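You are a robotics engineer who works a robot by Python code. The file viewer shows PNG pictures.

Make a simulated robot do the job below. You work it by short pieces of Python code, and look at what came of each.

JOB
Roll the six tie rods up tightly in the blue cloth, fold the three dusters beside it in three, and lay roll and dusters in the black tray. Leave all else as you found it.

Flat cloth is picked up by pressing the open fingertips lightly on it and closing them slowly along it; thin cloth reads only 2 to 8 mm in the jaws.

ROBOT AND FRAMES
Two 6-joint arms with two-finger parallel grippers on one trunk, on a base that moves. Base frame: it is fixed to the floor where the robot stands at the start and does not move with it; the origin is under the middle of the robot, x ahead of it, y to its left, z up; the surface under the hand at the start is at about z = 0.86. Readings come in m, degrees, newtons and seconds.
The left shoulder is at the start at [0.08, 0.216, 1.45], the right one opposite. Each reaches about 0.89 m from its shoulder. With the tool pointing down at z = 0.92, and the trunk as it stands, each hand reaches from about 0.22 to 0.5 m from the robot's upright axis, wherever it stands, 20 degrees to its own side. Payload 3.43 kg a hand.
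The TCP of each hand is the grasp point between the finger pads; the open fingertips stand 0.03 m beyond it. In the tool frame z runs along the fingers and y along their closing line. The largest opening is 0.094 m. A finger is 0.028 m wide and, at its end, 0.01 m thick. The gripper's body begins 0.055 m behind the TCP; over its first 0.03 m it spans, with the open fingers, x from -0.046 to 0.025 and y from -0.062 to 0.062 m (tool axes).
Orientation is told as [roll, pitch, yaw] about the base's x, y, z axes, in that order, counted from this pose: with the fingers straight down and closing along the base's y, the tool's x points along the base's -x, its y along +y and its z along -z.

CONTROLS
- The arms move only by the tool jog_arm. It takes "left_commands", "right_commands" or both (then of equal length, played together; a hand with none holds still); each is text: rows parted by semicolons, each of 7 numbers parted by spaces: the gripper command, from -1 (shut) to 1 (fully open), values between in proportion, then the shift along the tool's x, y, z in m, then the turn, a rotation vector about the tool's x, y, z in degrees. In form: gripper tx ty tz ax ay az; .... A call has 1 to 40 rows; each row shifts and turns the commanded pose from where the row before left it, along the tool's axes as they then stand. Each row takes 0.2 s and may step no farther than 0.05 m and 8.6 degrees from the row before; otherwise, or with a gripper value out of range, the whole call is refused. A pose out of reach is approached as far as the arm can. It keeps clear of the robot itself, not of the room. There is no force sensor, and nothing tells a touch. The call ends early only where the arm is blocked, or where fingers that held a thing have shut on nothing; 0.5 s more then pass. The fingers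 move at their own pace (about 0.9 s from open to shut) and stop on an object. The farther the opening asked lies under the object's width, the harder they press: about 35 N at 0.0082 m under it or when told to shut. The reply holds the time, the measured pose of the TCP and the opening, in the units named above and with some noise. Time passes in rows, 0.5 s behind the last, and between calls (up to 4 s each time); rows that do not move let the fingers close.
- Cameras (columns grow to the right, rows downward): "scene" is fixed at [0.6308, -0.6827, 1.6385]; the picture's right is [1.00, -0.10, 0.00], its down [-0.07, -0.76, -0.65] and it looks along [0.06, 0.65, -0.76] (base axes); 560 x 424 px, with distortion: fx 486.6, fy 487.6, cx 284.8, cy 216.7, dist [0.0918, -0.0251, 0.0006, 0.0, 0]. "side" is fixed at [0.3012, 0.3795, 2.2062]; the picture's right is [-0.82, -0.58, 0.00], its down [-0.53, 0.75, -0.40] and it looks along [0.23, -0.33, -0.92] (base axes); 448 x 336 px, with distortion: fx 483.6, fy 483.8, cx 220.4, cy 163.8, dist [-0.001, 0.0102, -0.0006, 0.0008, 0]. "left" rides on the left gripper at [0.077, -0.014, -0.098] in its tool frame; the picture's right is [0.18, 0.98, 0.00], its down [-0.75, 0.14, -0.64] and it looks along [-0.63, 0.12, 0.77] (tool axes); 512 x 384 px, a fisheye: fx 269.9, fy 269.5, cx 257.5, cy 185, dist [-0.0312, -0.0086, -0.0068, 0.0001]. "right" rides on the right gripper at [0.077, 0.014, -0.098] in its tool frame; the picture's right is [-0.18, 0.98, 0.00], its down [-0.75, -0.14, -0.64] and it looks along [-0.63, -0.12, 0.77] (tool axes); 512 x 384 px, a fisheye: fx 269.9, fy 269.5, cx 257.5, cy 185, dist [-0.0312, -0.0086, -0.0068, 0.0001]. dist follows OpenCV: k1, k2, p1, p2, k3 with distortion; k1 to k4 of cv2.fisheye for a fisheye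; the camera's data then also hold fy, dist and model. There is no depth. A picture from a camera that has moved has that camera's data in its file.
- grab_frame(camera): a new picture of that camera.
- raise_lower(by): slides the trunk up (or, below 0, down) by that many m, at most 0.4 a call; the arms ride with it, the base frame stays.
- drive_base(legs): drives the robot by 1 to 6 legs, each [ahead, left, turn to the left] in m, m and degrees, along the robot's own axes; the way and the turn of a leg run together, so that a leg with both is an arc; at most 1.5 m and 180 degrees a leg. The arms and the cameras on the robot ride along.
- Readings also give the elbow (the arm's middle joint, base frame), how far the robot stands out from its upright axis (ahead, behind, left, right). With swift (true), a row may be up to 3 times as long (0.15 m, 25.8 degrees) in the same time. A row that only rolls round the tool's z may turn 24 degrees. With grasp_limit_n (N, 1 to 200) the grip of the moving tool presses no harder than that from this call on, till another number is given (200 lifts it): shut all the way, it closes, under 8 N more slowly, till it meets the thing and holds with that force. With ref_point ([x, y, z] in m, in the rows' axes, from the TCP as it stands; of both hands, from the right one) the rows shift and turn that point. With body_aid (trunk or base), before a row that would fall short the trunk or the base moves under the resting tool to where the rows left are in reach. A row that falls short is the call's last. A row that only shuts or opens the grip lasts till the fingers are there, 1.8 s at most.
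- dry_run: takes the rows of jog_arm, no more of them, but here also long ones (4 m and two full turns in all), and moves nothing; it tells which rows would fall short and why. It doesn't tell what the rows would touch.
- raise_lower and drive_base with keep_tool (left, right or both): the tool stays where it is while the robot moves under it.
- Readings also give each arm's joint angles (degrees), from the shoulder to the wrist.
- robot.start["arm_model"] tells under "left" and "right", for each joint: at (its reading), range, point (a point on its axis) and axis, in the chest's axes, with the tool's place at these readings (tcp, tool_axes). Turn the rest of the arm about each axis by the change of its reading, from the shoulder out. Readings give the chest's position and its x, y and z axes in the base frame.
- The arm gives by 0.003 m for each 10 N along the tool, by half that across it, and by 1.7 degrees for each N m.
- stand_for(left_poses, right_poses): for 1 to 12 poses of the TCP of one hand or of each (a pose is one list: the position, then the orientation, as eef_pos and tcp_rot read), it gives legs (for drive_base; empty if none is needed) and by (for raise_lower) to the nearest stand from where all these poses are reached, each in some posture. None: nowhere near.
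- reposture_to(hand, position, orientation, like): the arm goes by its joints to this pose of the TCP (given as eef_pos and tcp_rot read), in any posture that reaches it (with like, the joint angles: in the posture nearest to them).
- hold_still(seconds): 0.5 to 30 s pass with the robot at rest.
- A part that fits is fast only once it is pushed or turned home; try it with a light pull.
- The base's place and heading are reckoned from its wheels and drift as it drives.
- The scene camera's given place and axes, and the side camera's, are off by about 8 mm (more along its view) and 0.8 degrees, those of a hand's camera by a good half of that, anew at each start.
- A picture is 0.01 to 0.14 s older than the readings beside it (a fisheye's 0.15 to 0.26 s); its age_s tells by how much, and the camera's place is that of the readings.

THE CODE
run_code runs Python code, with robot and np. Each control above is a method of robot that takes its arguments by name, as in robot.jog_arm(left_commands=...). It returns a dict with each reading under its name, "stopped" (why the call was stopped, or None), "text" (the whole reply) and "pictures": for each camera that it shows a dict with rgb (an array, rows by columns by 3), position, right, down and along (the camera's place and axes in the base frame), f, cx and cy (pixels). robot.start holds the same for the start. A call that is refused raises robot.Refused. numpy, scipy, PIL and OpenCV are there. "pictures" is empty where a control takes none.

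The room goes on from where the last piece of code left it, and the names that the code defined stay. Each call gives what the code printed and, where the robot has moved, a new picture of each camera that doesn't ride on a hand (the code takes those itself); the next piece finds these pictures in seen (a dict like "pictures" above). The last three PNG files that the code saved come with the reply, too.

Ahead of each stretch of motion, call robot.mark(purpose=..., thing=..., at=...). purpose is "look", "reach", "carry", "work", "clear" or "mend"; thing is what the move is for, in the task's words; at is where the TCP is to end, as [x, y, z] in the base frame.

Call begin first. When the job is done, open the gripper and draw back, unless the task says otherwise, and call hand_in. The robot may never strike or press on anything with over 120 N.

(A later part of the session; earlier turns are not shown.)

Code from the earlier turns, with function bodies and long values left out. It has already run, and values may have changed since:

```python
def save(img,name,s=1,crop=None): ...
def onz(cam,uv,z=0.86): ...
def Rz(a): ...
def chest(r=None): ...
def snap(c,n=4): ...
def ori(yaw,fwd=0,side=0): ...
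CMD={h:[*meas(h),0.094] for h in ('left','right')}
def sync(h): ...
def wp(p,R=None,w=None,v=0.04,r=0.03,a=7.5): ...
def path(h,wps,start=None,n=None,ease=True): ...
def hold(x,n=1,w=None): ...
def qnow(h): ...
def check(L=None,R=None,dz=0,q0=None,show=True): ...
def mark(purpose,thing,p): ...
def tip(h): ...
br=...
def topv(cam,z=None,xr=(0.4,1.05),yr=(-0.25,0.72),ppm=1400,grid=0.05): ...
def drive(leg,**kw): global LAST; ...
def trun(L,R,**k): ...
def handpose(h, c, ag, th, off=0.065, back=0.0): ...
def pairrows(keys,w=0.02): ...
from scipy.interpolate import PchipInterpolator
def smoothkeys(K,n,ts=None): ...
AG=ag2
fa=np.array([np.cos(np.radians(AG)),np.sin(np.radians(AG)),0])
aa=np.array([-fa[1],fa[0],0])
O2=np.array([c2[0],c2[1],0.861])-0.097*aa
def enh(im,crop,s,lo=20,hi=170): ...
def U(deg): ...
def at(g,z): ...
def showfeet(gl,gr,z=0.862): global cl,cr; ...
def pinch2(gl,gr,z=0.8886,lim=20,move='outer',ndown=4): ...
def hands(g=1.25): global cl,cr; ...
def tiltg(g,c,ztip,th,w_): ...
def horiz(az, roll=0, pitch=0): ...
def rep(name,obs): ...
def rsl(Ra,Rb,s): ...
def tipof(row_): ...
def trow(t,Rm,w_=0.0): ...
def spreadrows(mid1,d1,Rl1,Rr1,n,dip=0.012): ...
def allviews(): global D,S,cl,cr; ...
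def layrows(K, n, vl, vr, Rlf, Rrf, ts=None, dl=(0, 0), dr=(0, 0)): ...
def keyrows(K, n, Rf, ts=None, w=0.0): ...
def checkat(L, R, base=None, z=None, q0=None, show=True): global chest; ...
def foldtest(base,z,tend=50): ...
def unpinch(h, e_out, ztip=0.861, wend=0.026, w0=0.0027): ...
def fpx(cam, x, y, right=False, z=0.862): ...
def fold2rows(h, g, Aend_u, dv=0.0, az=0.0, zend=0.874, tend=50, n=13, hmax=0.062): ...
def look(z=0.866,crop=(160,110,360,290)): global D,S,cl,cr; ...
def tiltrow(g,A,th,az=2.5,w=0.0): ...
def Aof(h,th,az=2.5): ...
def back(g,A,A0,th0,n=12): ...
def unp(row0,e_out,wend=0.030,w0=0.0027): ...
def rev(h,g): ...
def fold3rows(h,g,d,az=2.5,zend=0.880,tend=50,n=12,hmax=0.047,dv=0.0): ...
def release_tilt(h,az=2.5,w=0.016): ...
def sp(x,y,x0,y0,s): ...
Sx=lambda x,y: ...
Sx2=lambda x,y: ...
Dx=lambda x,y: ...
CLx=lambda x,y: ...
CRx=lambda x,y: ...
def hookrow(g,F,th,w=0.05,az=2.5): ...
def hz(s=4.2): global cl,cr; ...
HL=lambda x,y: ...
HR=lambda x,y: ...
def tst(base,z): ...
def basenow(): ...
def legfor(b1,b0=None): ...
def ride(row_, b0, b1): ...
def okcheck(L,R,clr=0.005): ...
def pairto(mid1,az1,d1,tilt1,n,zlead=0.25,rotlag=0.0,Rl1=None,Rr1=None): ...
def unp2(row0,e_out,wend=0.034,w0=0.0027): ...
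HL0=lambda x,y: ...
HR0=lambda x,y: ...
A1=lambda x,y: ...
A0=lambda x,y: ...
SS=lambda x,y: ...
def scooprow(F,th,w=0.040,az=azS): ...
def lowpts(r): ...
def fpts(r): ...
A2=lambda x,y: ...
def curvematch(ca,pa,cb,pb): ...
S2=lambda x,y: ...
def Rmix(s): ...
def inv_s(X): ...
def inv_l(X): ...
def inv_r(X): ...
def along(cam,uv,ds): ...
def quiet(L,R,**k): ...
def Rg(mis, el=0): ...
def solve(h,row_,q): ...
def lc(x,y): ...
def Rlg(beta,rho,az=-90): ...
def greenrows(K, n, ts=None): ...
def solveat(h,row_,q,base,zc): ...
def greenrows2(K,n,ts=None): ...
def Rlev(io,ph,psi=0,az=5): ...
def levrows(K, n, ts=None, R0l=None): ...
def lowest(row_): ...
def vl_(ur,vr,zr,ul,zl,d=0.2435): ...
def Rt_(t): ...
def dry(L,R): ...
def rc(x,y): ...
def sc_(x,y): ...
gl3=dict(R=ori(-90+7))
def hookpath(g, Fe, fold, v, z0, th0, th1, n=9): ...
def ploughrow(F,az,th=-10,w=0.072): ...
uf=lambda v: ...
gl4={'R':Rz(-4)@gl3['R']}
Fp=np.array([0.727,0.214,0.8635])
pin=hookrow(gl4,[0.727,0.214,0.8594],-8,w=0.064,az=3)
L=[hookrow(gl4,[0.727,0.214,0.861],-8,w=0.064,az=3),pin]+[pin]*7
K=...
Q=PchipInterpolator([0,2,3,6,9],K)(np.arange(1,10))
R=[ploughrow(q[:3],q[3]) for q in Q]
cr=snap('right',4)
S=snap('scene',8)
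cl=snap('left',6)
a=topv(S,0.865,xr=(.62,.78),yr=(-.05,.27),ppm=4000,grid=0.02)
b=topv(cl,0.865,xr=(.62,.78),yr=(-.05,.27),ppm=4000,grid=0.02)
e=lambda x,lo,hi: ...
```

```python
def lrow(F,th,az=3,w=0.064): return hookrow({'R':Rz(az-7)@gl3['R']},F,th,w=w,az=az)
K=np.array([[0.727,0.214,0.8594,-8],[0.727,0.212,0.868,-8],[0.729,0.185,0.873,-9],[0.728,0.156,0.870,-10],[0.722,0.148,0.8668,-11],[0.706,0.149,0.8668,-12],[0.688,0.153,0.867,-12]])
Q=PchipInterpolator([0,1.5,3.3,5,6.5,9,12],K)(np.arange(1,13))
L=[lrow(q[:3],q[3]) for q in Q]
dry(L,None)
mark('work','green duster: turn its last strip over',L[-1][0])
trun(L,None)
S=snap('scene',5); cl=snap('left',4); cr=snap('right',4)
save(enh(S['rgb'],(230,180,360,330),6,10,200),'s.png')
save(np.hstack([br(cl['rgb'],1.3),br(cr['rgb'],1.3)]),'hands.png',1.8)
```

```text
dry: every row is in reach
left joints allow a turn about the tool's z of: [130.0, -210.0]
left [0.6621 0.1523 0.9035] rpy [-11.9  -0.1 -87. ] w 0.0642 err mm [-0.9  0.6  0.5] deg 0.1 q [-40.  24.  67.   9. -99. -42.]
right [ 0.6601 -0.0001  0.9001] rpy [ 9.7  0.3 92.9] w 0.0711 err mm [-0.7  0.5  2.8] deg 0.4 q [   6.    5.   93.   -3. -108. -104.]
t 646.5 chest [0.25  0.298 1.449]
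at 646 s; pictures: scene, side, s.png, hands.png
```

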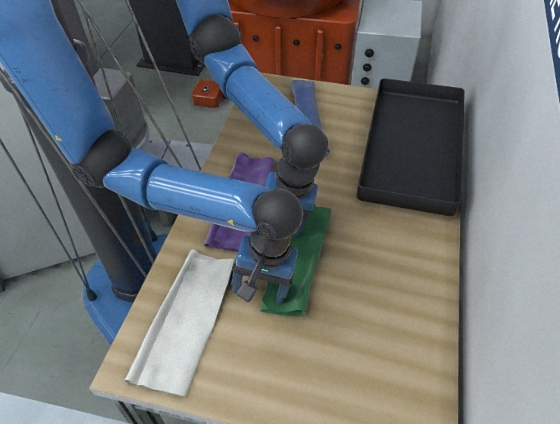

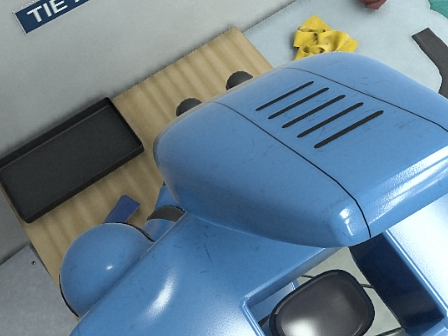

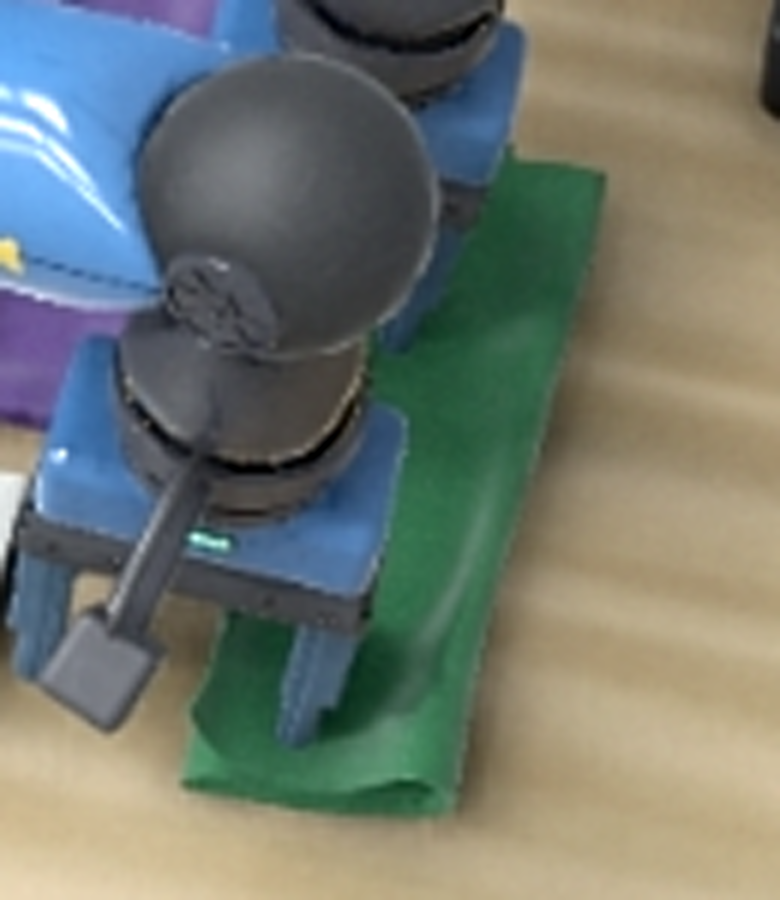

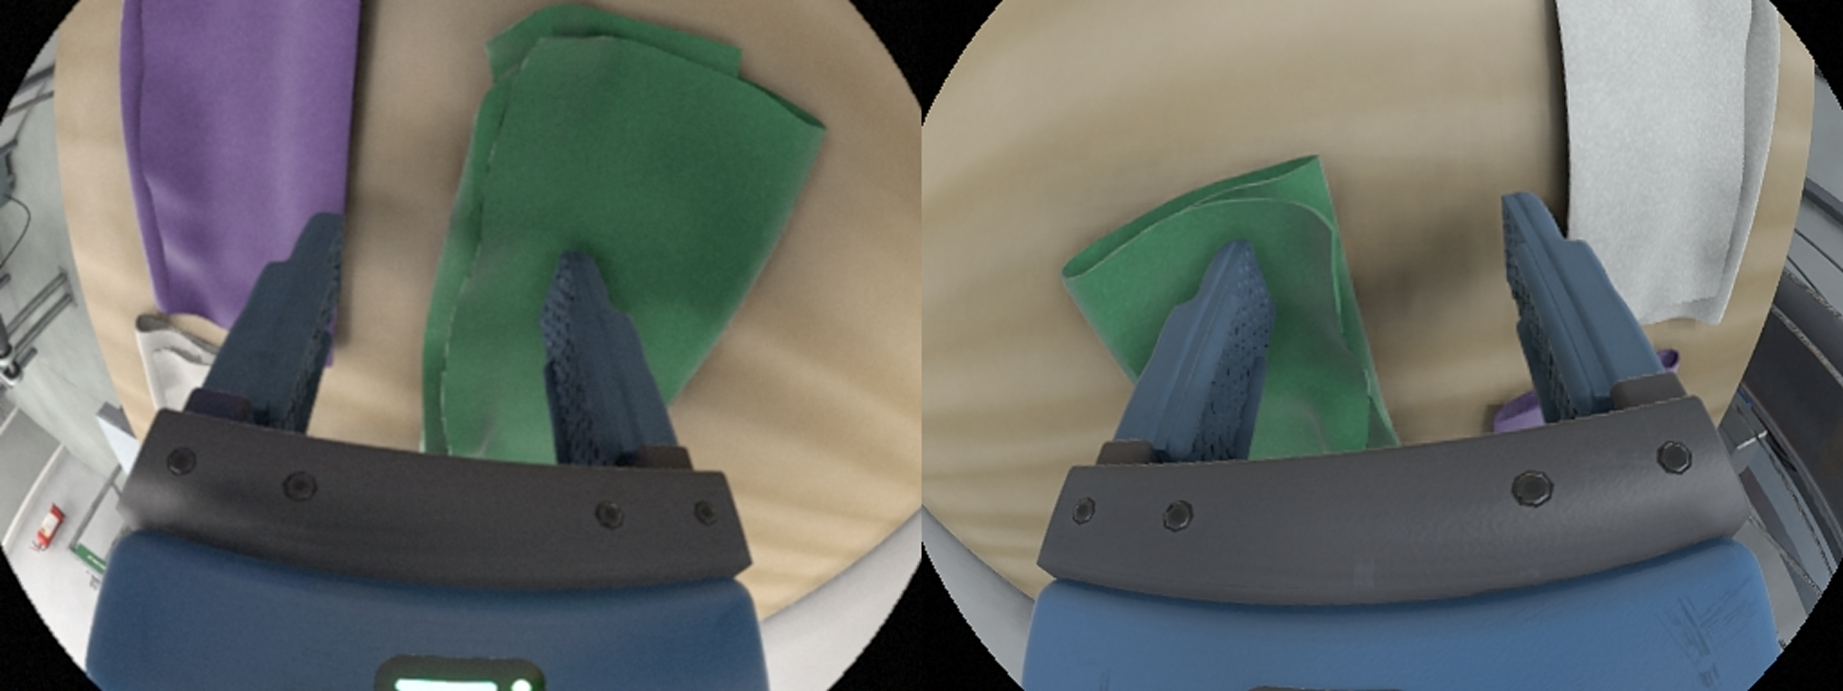

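```python
print(O2,AG,fa,aa,basenow())
S=snap('scene',8)
save(np.vstack([br(topv(S,0.875,xr=(.5,1.05),yr=(.22,.72),ppm=1800),1.4)]),'top.png')
save(np.vstack([br(topv(S,0.902,xr=(.72,1.05),yr=(.22,.72),ppm=2400),1.9)]),'top2.png')
```

```text
[0.7173 0.4446 0.861 ] 19.859918675237452 [0.9405 0.3397 0.    ] [-0.3397  0.9405  0.    ] (np.float64(0.2516196949060342), np.float64(0.2974606751256707), np.float64(-4.4208079461657555))
at 646 s; pictures: top.png, top2.png
```

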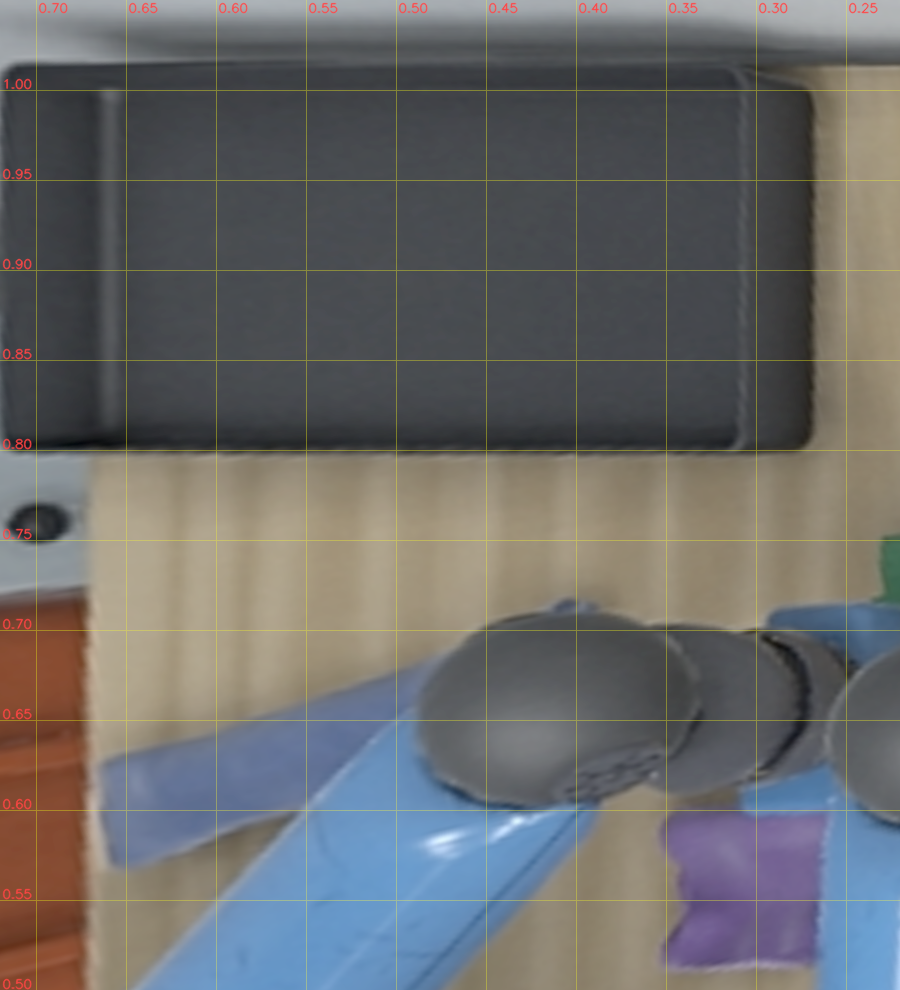

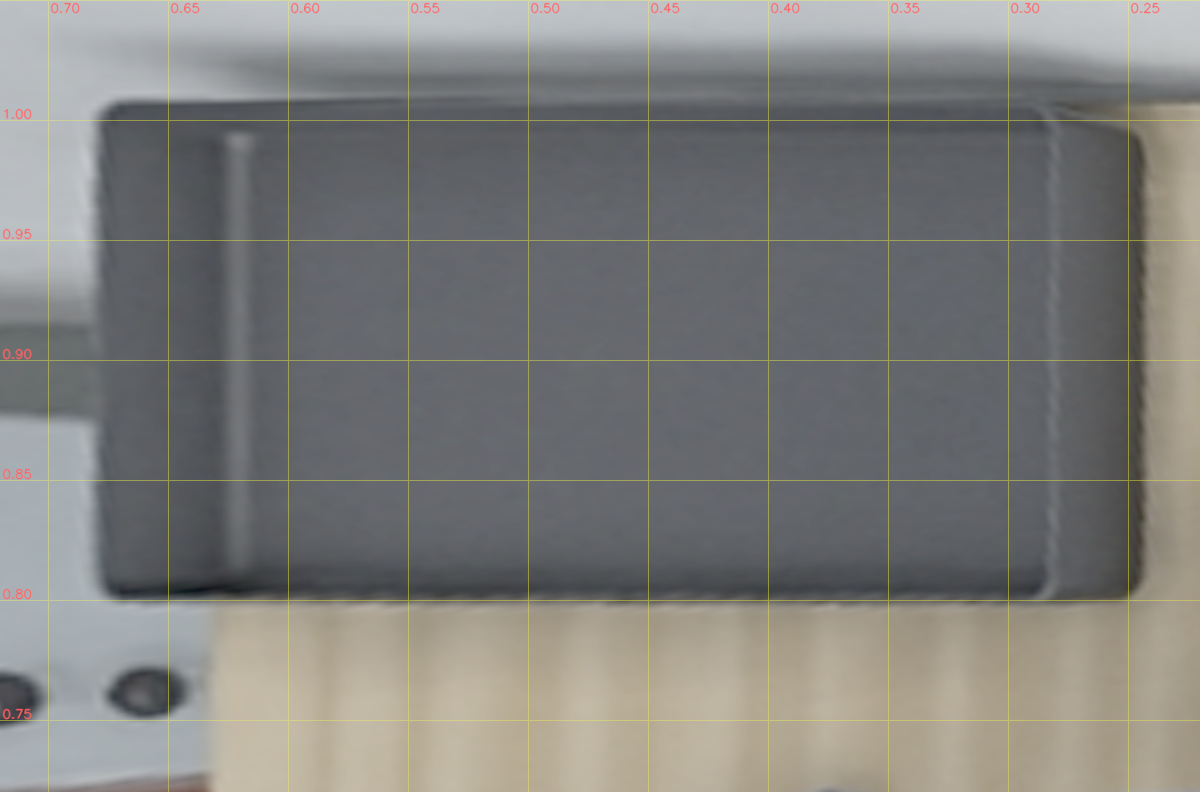

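```python
cp,cR=chest()
def mg_(h,row_,base,zc,q):
    q2,ok,mg=solveat(h,row_,q,base,zc); return q2,ok,mg
qL,qR=qnow('left'),qnow('right')
for base in [(0.262,0.355,2),(0.262,0.355,5)]:
  for zc in (1.449,1.42,1.39):
    for th in (6,10,14):
      o=[]
      for z in (0.866,0.93):
        c=np.array([0.948,0.44,z])
        for h,q in (('left',qL),('right',qR)):
            p_,Rm=handpose(h,c,0,th); q2,ok,mg=solveat(h,[p_,Rm,0],np.array([0,30,50,0,-80,-90.]),base,zc)
            o.append('%s%s e%.0f w%.0f'%(h[0],'+' if ok and mg.min()>0 else '-',q2[2],q2[4]))
      print(base,zc,th,o)
c=np.array([0.642,0.523,0.8626])
for zc in (1.449,1.42,1.39):
  for z in (0.8626,0.90,0.93):
    o=[]
    for h,q in (('left',qL),('right',qR)):
        p_,Rm=handpose(h,[c[0],c[1],z],AG,0); q2,ok,mg=solveat(h,[p_,Rm,0],q,(0.262,0.355,4),zc); o.append((ok,q2.round(0)))
    print(zc,z,o)
```

```text
(0.262, 0.355, 2) 1.449 6 ['l- e18 w-63', 'r- e23 w-67', 'l+ e44 w-82', 'r+ e21 w-71']
(0.262, 0.355, 2) 1.449 10 ['l+ e30 w-65', 'r- e28 w-64', 'l+ e52 w-81', 'r+ e36 w-75']
(0.262, 0.355, 2) 1.449 14 ['l+ e40 w-65', 'r- e7 w-50', 'l+ e57 w-79', 'r+ e44 w-75']
(0.262, 0.355, 2) 1.42 6 ['l+ e32 w-73', 'r- e19 w-67', 'l+ e51 w-88', 'r+ e35 w-81']
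(0.262, 0.355, 2) 1.42 10 ['l+ e42 w-73', 'r- e12 w-59', 'l+ e57 w-87', 'r+ e44 w-81']
(0.262, 0.355, 2) 1.42 14 ['l+ e49 w-72', 'r+ e32 w-65', 'l+ e63 w-85', 'r+ e51 w-80']
(0.262, 0.355, 2) 1.39 6 ['l+ e43 w-81', 'r+ e12 w-66', 'l+ e56 w-93', 'r+ e43 w-87']
(0.262, 0.355, 2) 1.39 10 ['l+ e50 w-80', 'r+ e34 w-73', 'l+ e62 w-92', 'r+ e51 w-87']
(0.262, 0.355, 2) 1.39 14 ['l+ e56 w-78', 'r+ e43 w-73', 'l+ e67 w-90', 'r+ e57 w-86']
(0.262, 0.355, 5) 1.449 6 ['l- e19 w-64', 'r- e23 w-66', 'l+ e37 w-78', 'r+ e35 w-78']
(0.262, 0.355, 5) 1.449 10 ['l- e12 w-56', 'r- e6 w-53', 'l+ e46 w-78', 'r+ e44 w-78']
(0.262, 0.355, 5) 1.449 14 ['l+ e32 w-61', 'r+ e27 w-60', 'l+ e53 w-77', 'r+ e50 w-77']
(0.262, 0.355, 5) 1.42 6 ['l+ e12 w-63', 'r- e10 w-62', 'l+ e45 w-85', 'r+ e43 w-85']
(0.262, 0.355, 5) 1.42 10 ['l+ e34 w-70', 'r+ e31 w-69', 'l+ e52 w-84', 'r+ e51 w-84']
(0.262, 0.355, 5) 1.42 14 ['l+ e43 w-70', 'r+ e41 w-69', 'l+ e58 w-83', 'r+ e56 w-83']
(0.262, 0.355, 5) 1.39 6 ['l+ e35 w-77', 'r+ e33 w-76', 'l+ e51 w-91', 'r+ e50 w-90']
(0.262, 0.355, 5) 1.39 10 ['l+ e44 w-77', 'r+ e42 w-77', 'l+ e58 w-90', 'r+ e56 w-90']
(0.262, 0.355, 5) 1.39 14 ['l+ e51 w-76', 'r+ e49 w-76', 'l+ e63 w-88', 'r+ e61 w-88']
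1.449 0.8626 [(np.True_, array([ -2., -10., 109.,  -0., -99., -72.])), (np.True_, array([-42.,  14.,  82.,   0., -95., -64.]))]
1.449 0.9 [(np.True_, array([  -2.,   -9.,  115.,   -0., -106.,  -72.])), (np.True_, array([ -42.,   14.,   88.,    0., -102.,  -64.]))]
1.449 0.93 [(np.True_, array([  -2.,   -8.,  119.,   -0., -111.,  -72.])), (np.True_, array([ -42.,   15.,   92.,    0., -107.,  -64.]))]
1.42 0.8626 [(np.True_, array([  -2.,  -10.,  114.,   -0., -104.,  -72.])), (np.True_, array([ -42.,   14.,   87.,    0., -100.,  -64.]))]
1.42 0.9 [(np.True_, array([  -2.,   -8.,  119.,   -0., -111.,  -72.])), (np.True_, array([ -42.,   14.,   92.,    0., -107.,  -64.]))]
1.42 0.93 [(np.True_, array([  -2.,   -7.,  124.,   -0., -117.,  -72.])), (np.True_, array([ -42.,   16.,   96.,    0., -112.,  -64.]))]
1.39 0.8626 [(np.True_, array([  -2.,   -9.,  118.,   -0., -110.,  -72.])), (np.True_, array([ -42.,   14.,   91.,    0., -106.,  -64.]))]
1.39 0.9 [(np.True_, array([  -2.,   -7.,  124.,   -0., -117.,  -72.])), (np.True_, array([ -42.,   16.,   96.,    0., -112.,  -64.]))]
1.39 0.93 [(np.True_, array([  -2.,   -5.,  127.,   -0., -122.,  -72.])), (np.True_, array([ -42.,   17.,  100.,    0., -117.,  -64.]))]
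at 646 s; pictures: none, as the robot has not moved
```

```python
pL,pR=CMD['left'][0].copy(),CMD['right'][0].copy()
L=path('left',[wp(pL+[0,0,0.022],None,None,v=0.012,r=0.012),wp(pL+[-0.005,0.03,0.06],ori(-82),0.066,v=0.025)],n=6)
R=path('right',[wp(pR+[0,0,0.024],None,None,v=0.012,r=0.012),wp(pR+[-0.005,0.03,0.063],ori(98),0.066,v=0.025)],n=6)
dry(L,R)
mark('clear','green duster',L[-1][0])
trun(L,R)
b1=(0.261,0.355,5.0)
mark('reach','roll of tie rods',[0.664,0.462,0.893])
drive(legfor(b1))
for h in CMD: sync(h)
print(basenow())
allviews()
```

```text
dry: every row is in reach
left joints allow a turn about the tool's z of: [130.0, -200.0]
right joints allow a turn about the tool's z of: [270.0, -60.0]
left [0.6572 0.1823 0.9628] rpy [  0.    0.  -82.2] w 0.0642 err mm [-0.8  0.6 -0.2] deg 0.2 q [ -42.   16.   92.   -0. -107.  -36.]
right [0.6557 0.0297 0.9619] rpy [ 0.2 -0.1 98.1] w 0.0661 err mm [-0.1  0.3  1.6] deg 0.2 q [   3.    0.  111.    0. -111. -106.]
t 648.2 chest [0.251 0.297 1.449]
left [0.6799 0.3104 0.963 ] rpy [ -0.1  -0.1 -72.8] w 0.0642 err mm [ 21.9 128.7   0. ] deg 9.2 q [ -42.   16.   92.    0. -107.  -36.]
right [0.7032 0.1594 0.9626] rpy [  0.2   0.  107.4] w 0.0661 err mm [ 47.4 130.    2.3] deg 9.4 q [   3.    0.  111.    0. -111. -106.]
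t 649.9 chest [0.26  0.359 1.449]
(np.float64(0.2599360015414141), np.float64(0.3541469966146008), np.float64(4.579192053834243))
at 650 s; pictures: scene, side, hands.png, sc.png, d.png
```

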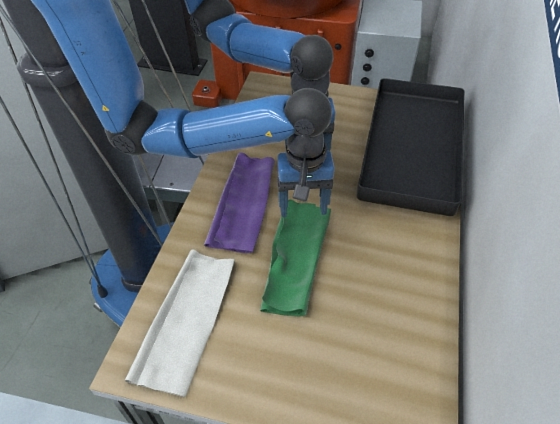

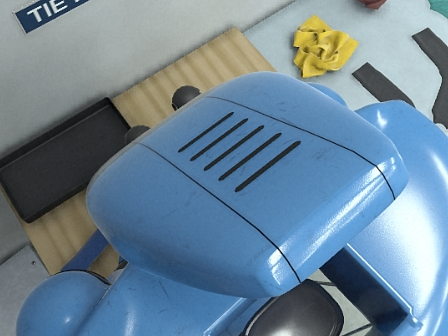

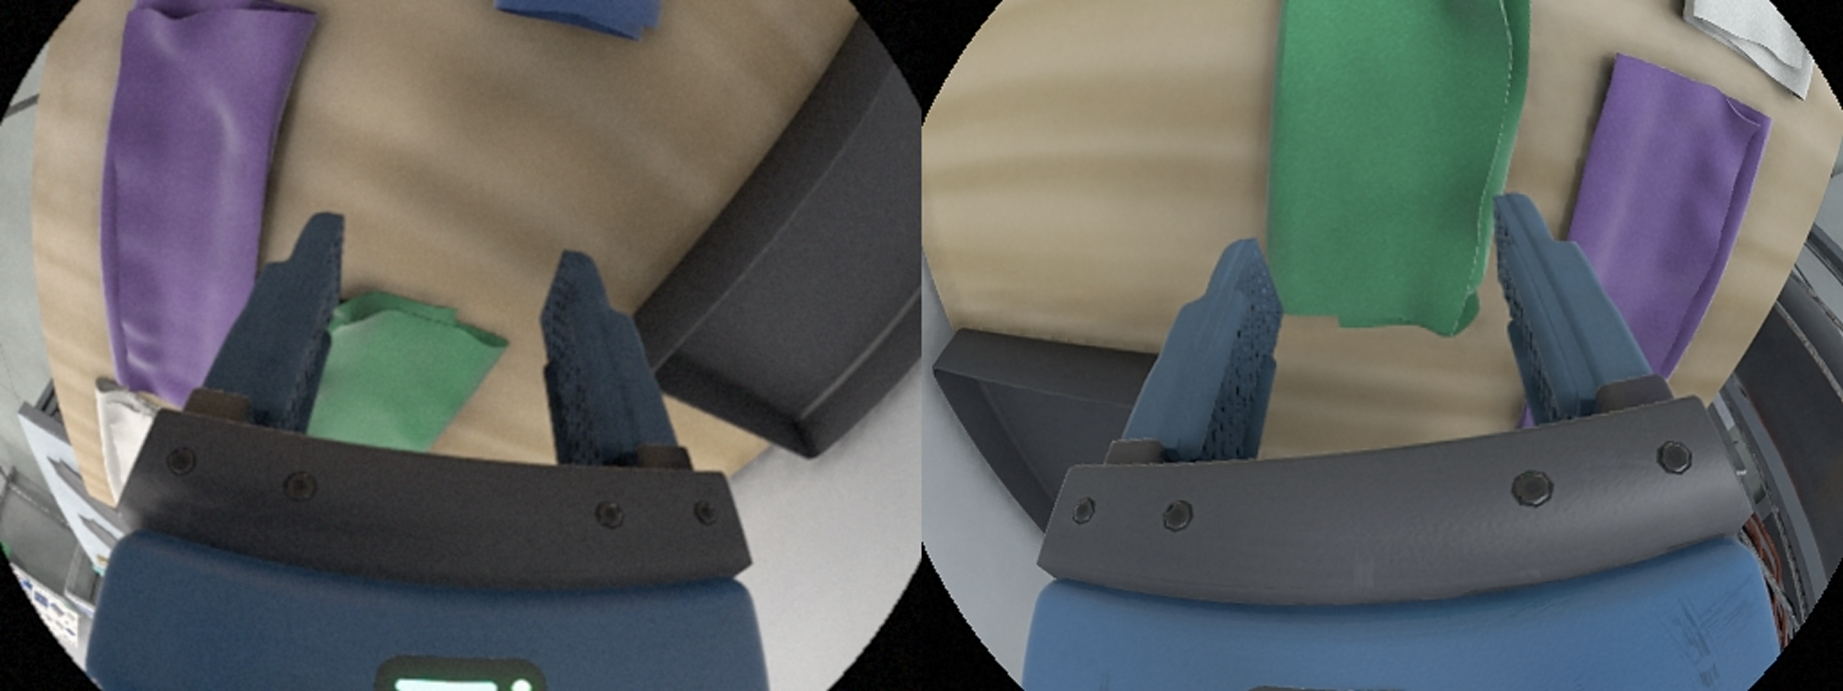

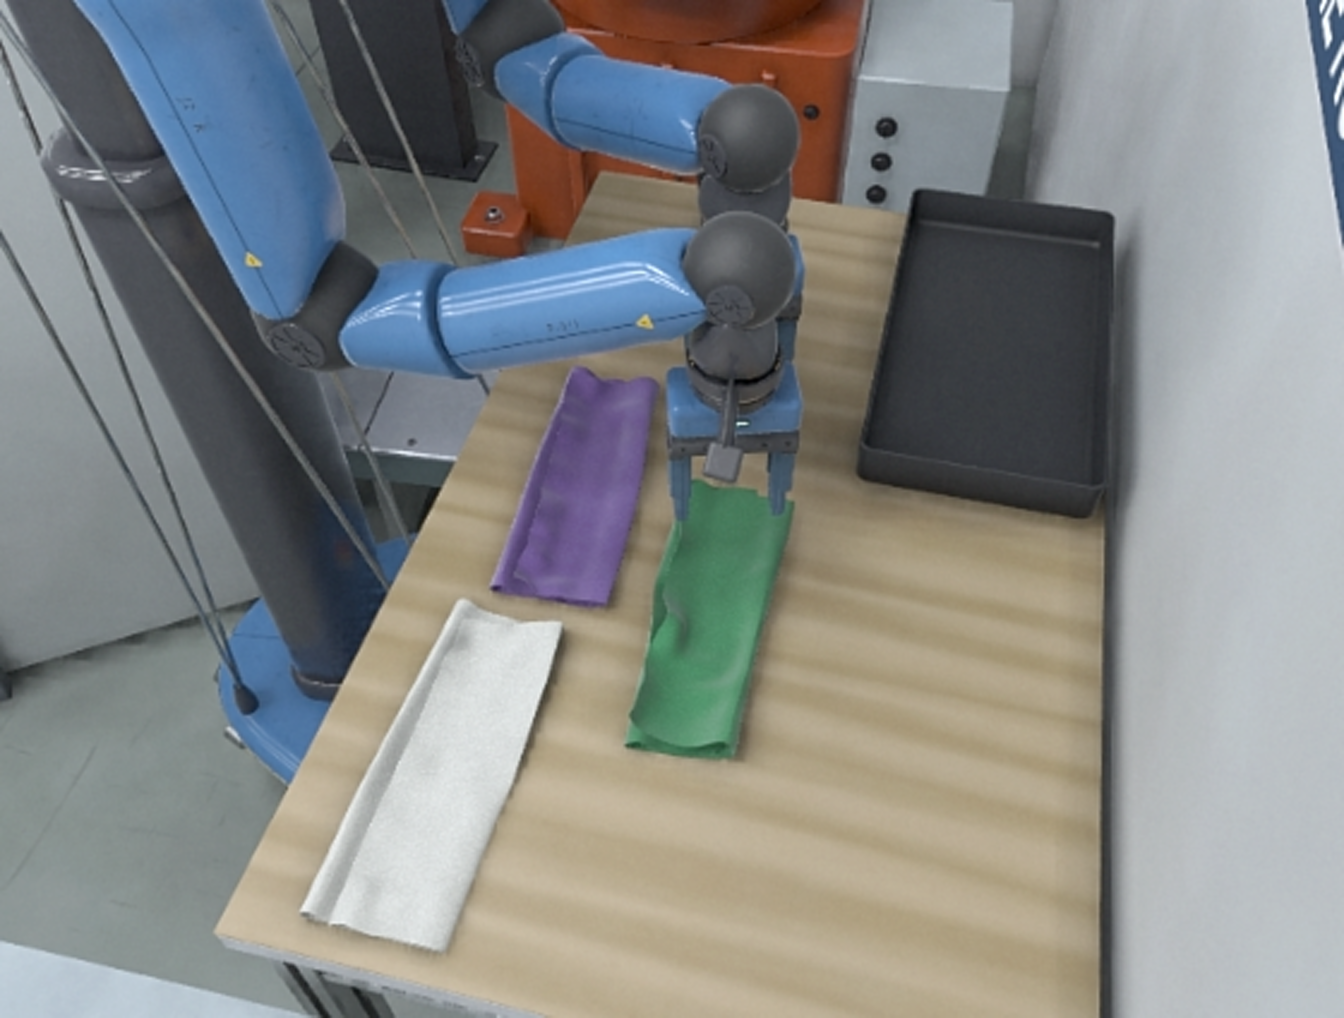

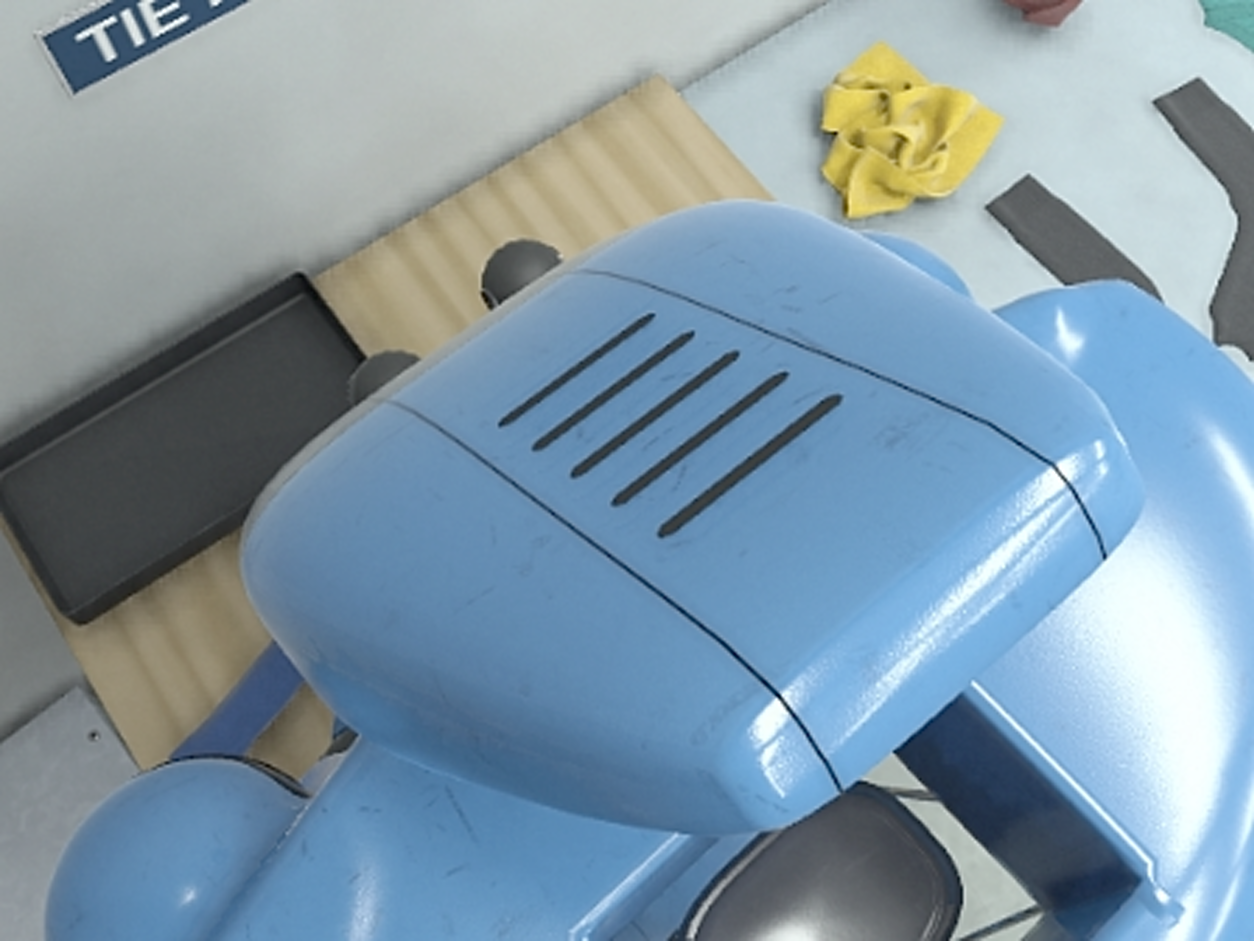

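```python
c=np.array([0.642,0.523,0.905])
pl,Rl=handpose('left',c,AG,0); pr,Rr=handpose('right',c,AG,0)
L=path('left',[wp(pl+[0.004,-0.015,0.02],Rl,0.068,v=0.04,r=0.03),wp(pl,Rl,0.068,v=0.02)],n=11)
R=path('right',[wp(pr+[0.004,-0.015,0.02],Rr,0.068,v=0.04,r=0.03),wp(pr,Rr,0.068,v=0.02)],n=11)
print(len(L),len(R)); check(L,R); dry(L,R)
mark('reach','roll of tie rods',pr)
trun(L,R)
hands()
S=snap('scene',5); save(enh(S['rgb'],(260,50,480,230),5,10,200),'s.png')
```

```text
11 11
left n 11 margins [ 67.  58.  30. 164.   4. 101.] bad [] maxstep 5 q end [  -4.   -8.  115.   -0. -107.  -71.]
right n 11 margins [ 66.  66.  36. 164.   4.  69.] bad [] maxstep 6 q end [ -41.   13.   90.    0. -103.  -64.]
arm clearance 0.026 at row 10
dry: every row is in reach
left joints allow a turn about the tool's z of: [100.0, -240.0]
right joints allow a turn about the tool's z of: [230.0, -100.0]
left [0.6197 0.5819 0.9356] rpy [  0.3  -0.1 -70. ] w 0.0673 err mm [-0.2 -2.2  0.6] deg 0.3 q [  -4.   -9.  115.    0. -106.  -71.]
right [0.6638 0.46   0.9351] rpy [ -0.1   0.  110. ] w 0.0692 err mm [-0.3 -1.8  0.1] deg 0.2 q [ -41.   13.   90.   -0. -103.  -64.]
t 652.6 chest [0.26  0.355 1.449]
at 653 s; pictures: scene, side, hands.png, s.png
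```

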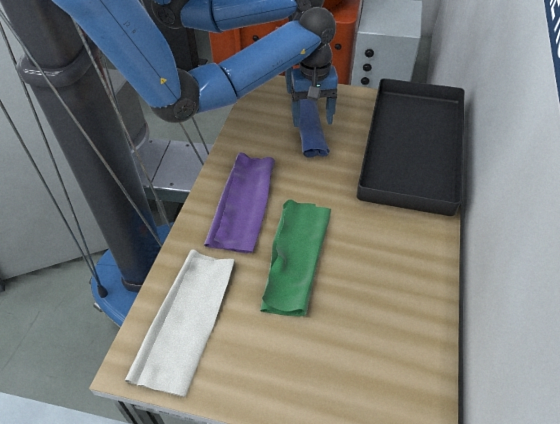

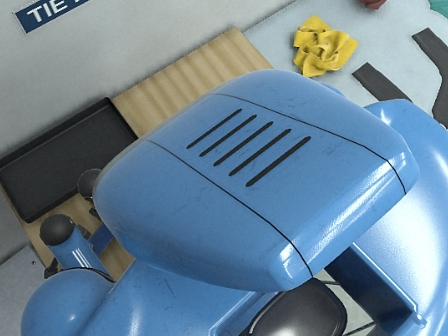

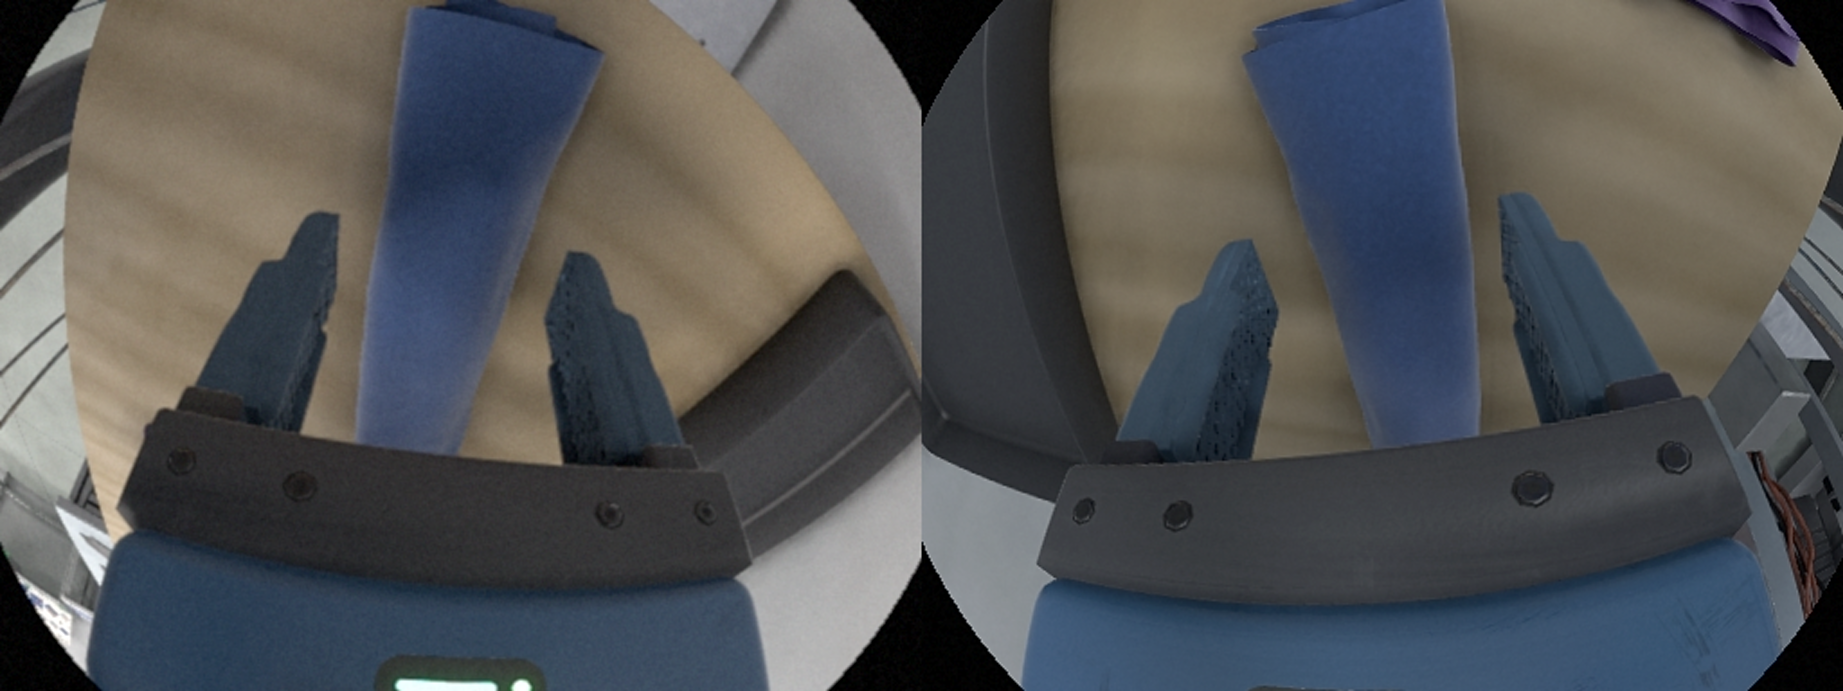

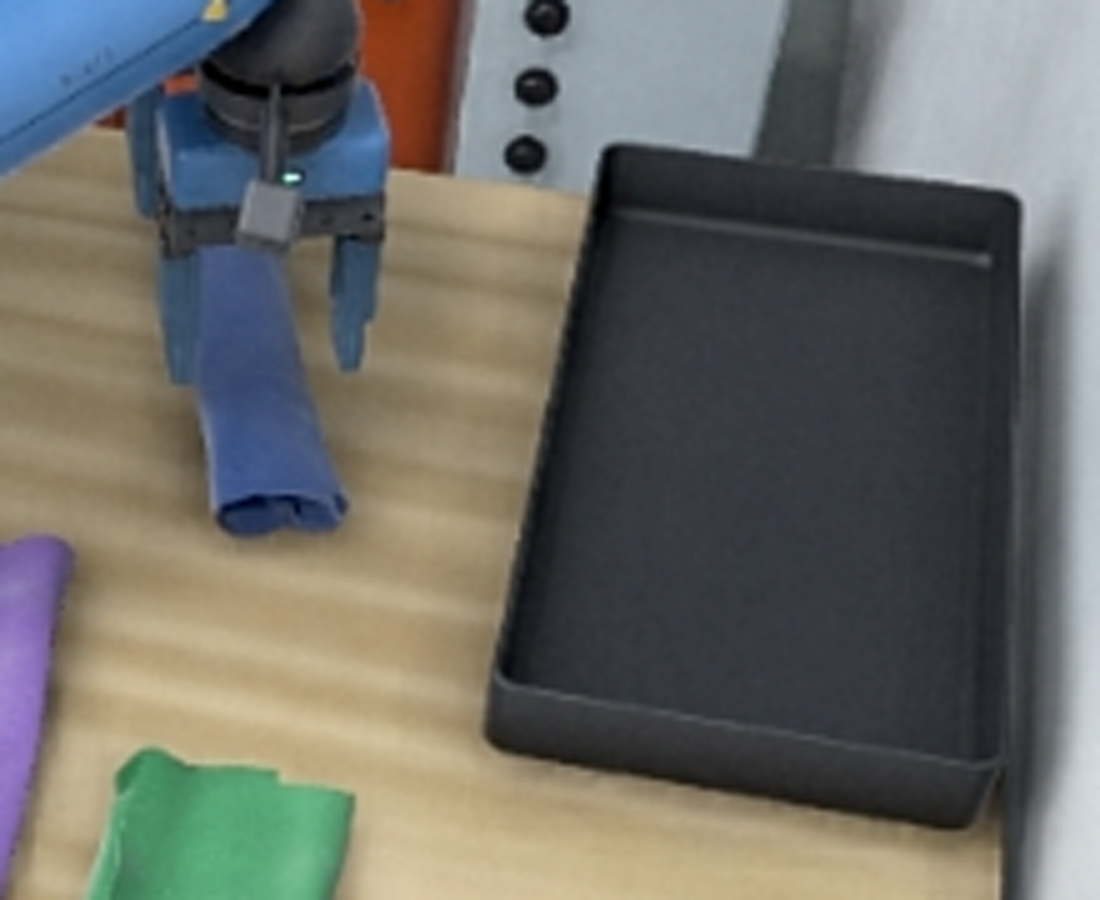

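```python
for h in CMD: sync(h)
cl=snap('left',4); cr=snap('right',4)
def bluemask(im):
    im=im.astype(float); return (im[...,2]>im[...,0]*1.55)&(im[...,2]>im[...,1]*1.28)
c0=np.array([0.642,0.523,0]); fa_=U(AG); aa_=U(AG+90)
for nm,cam in (('L',cl),('R',cr)):
    m=bluemask(cam['rgb'])
    for y in (30,70,110,150,190,230):
        xs=np.where(m[y])[0]; xs=xs[(xs>150)&(xs<360)]
        if len(xs)<5: continue
        runs=np.split(xs,np.where(np.diff(xs)>2)[0]+1); r_=max(runs,key=len)
        o=[]
        for x in (r_[0]-0.5,r_[-1]+0.5):
            p_=onz(cam,np.array([x,y]),0.873)-c0; o+= [p_@fa_*1e3,p_@aa_*1e3]
        print(nm,y,np.round(o,1),'mid f %.1f w %.1f'%((o[0]+o[2])/2,abs(o[0]-o[2])))
for h in CMD:
    p_=tip(h)-c0; print(h,'tip f,a',round(p_@fa_*1e3,1),round(p_@aa_*1e3,1))
save(np.vstack([br(topv(cr,0.902,xr=(.74,.92),yr=(.25,.72),ppm=2400),2.2),br(topv(cl,0.902,xr=(.74,.92),yr=(.25,.72),ppm=2400),2.2)]),'top.png')
```

```text
L 30 [-25.1 120.5  35.2 134. ] mid f 5.0 w 60.3
L 70 [-25.   94.8  31.2 105.9] mid f 3.1 w 56.2
L 110 [-24.2  67.2  23.4  75.8] mid f -0.4 w 47.6
L 150 [-25.3  35.3  21.3  43.6] mid f -2.0 w 46.6
L 190 [-25.7  -3.5  19.8   5. ] mid f -3.0 w 45.5
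L 230 [-24.2 -54.1  12.4 -46.5] mid f -5.9 w 36.7
R 30 [  30.3 -128.5  -30.  -115.3] mid f 0.2 w 60.3
R 70 [  28.7 -102.2  -28.3  -90.8] mid f 0.2 w 57.0
R 110 [ 27.3 -74.7 -28.2 -64.2] mid f -0.5 w 55.5
R 150 [ 21.3 -43.  -28.1 -34. ] mid f -3.4 w 49.4
R 190 [ 24.7  -7.3 -26.9   2.6] mid f -1.1 w 51.6
R 230 [ 22.5  40.3 -23.5  49.8] mid f -0.5 w 45.9
left tip f,a -0.8 63.0
right tip f,a -0.9 -66.6
at 653 s; pictures: top.png
```

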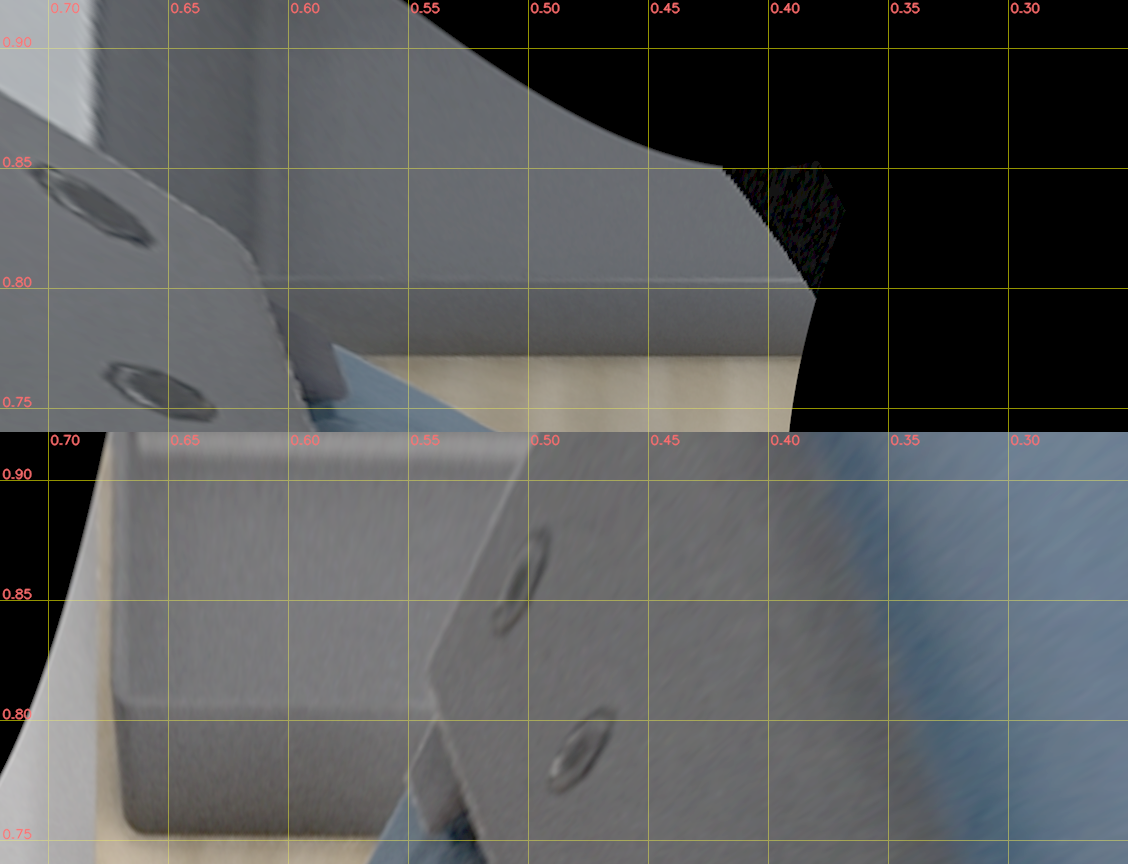

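```python
c=np.array([0.642,0.523,0.8626])-fa_*0.0005
pl,Rl=handpose('left',c,AG,0); pr,Rr=handpose('right',c,AG,0)
L=path('left',[wp(pl,Rl,0.066,v=0.012)],n=5); R=path('right',[wp(pr,Rr,0.066,v=0.012)],n=5)
for w_ in (0.056,0.047,0.039,0.03,0.02,0.02):
    L+=hold(L[-1],1,w_); R+=hold(R[-1],1,w_)
dry(L,R)
mark('reach','roll of tie rods',pr)
trun(L,R,grasp_limit_n=14)
hands()
```

```text
dry: every row is in reach
left joints allow a turn about the tool's z of: [100.0, -240.0]
right joints allow a turn about the tool's z of: [230.0, -100.0]
left [0.6193 0.5843 0.8922] rpy [ -0.2   0.  -70. ] w 0.0395 err mm [-0.1  0.4 -0.4] deg 0.2 q [ -3.  -9. 108.   0. -99. -72.]
right [0.6639 0.4616 0.8928] rpy [ -0.1   0.  109.8] w 0.0399 err mm [ 0.3 -0.1  0.2] deg 0.1 q [-41.  13.  82.  -0. -95. -64.]
t 661.4 chest [0.26  0.355 1.449]
at 661 s; pictures: scene, side, hands.png
```

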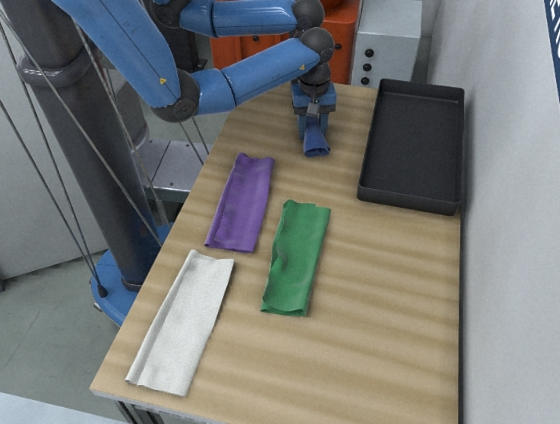

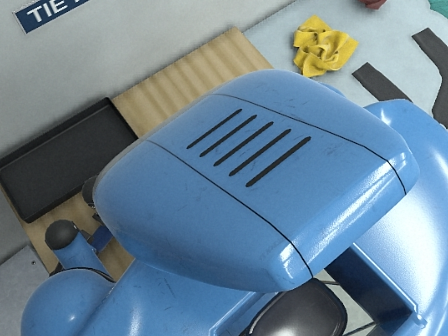

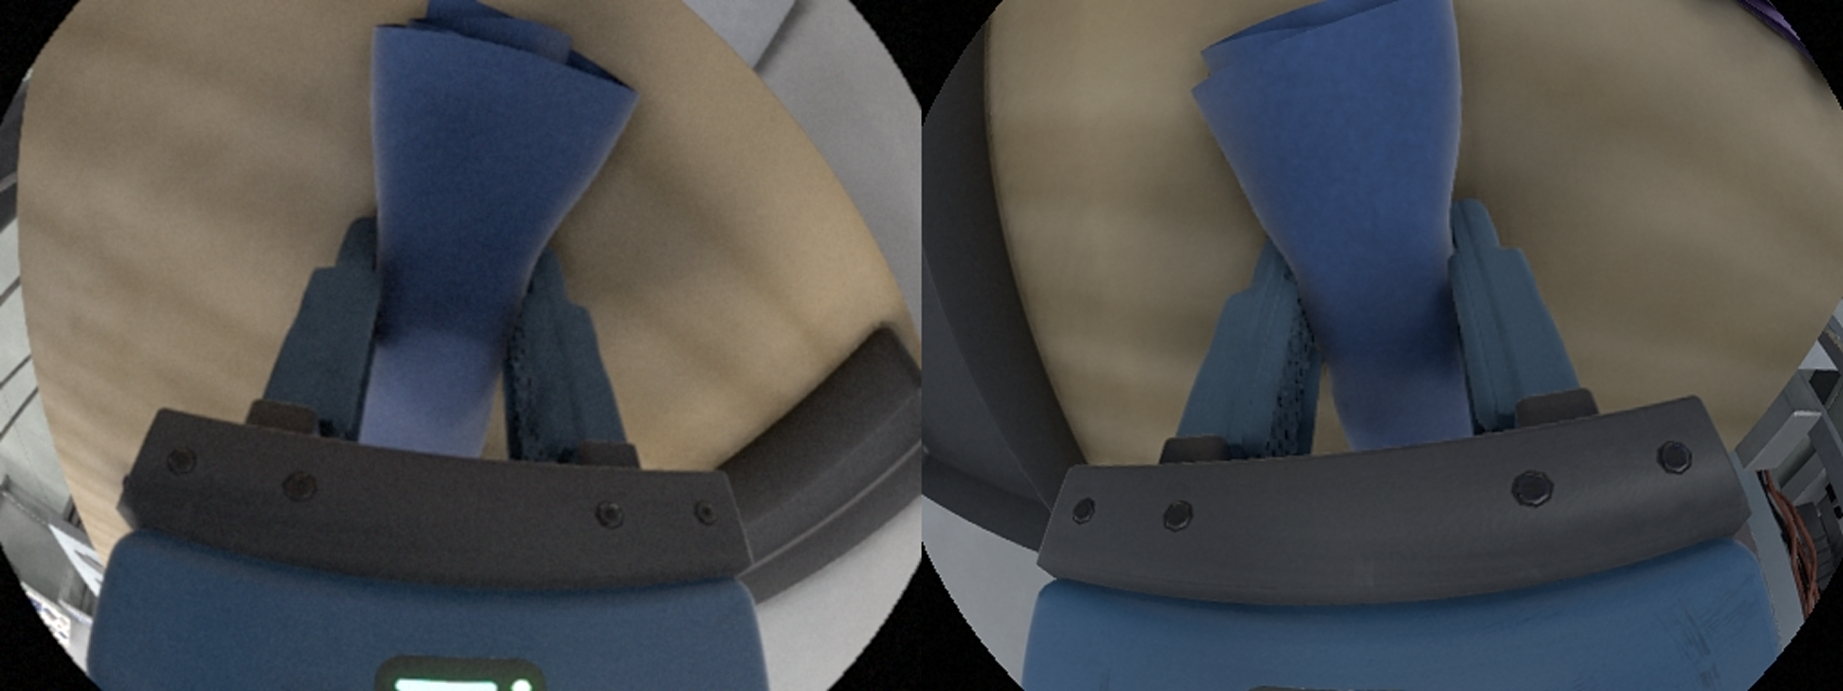

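```python
c0=np.array([0.642,0.523,0.8626])-fa_*0.0005
K=[[*c0,AG,0],[c0[0]+0.001,c0[1],0.875,AG,0],[c0[0]+0.012,c0[1]-0.003,0.90,AG-1.5,0.5],[0.69,0.512,0.927,AG-5,1.5]]
keys=smoothkeys(K,10,ts=[0,0.3,0.62,1]); L,R=pairrows(keys,0.02)
check(L,R); dry(L,R)
mark('carry','roll of tie rods',[0.944,0.375,0.897])
trun(L,R)
hands()
S=snap('scene',6); save(enh(S['rgb'],(280,70,380,170),9,10,200),'s.png')
```

```text
left n 10 margins [102.  57.  34. 164.   6.  97.] bad [] maxstep 2 q end [  -5.   -0.  111.   -0. -109.  -75.]
right n 10 margins [ 66.  79.  58. 163.  11. 108.] bad [] maxstep 2 q end [ -36.   17.   89.   -1. -104.  -64.]
arm clearance 0.026 at row 4
dry: every row is in reach
left joints allow a turn about the tool's z of: [90.0, -240.0]
right joints allow a turn about the tool's z of: [230.0, -100.0]
left [0.6735 0.5742 0.9566] rpy [  1.2   0.1 -75.2] w 0.0388 err mm [ 0.9 -0.4 -0.4] deg 0.3 q [  -5.   -0.  110.   -0. -109.  -75.]
right [0.7067 0.448  0.9567] rpy [ -1.2   0.  104.9] w 0.0388 err mm [ 0.8 -0.9 -0.3] deg 0.3 q [ -36.   17.   88.   -0. -104.  -64.]
t 664.0 chest [0.261 0.356 1.449]
at 664 s; pictures: scene, side, hands.png, s.png
```

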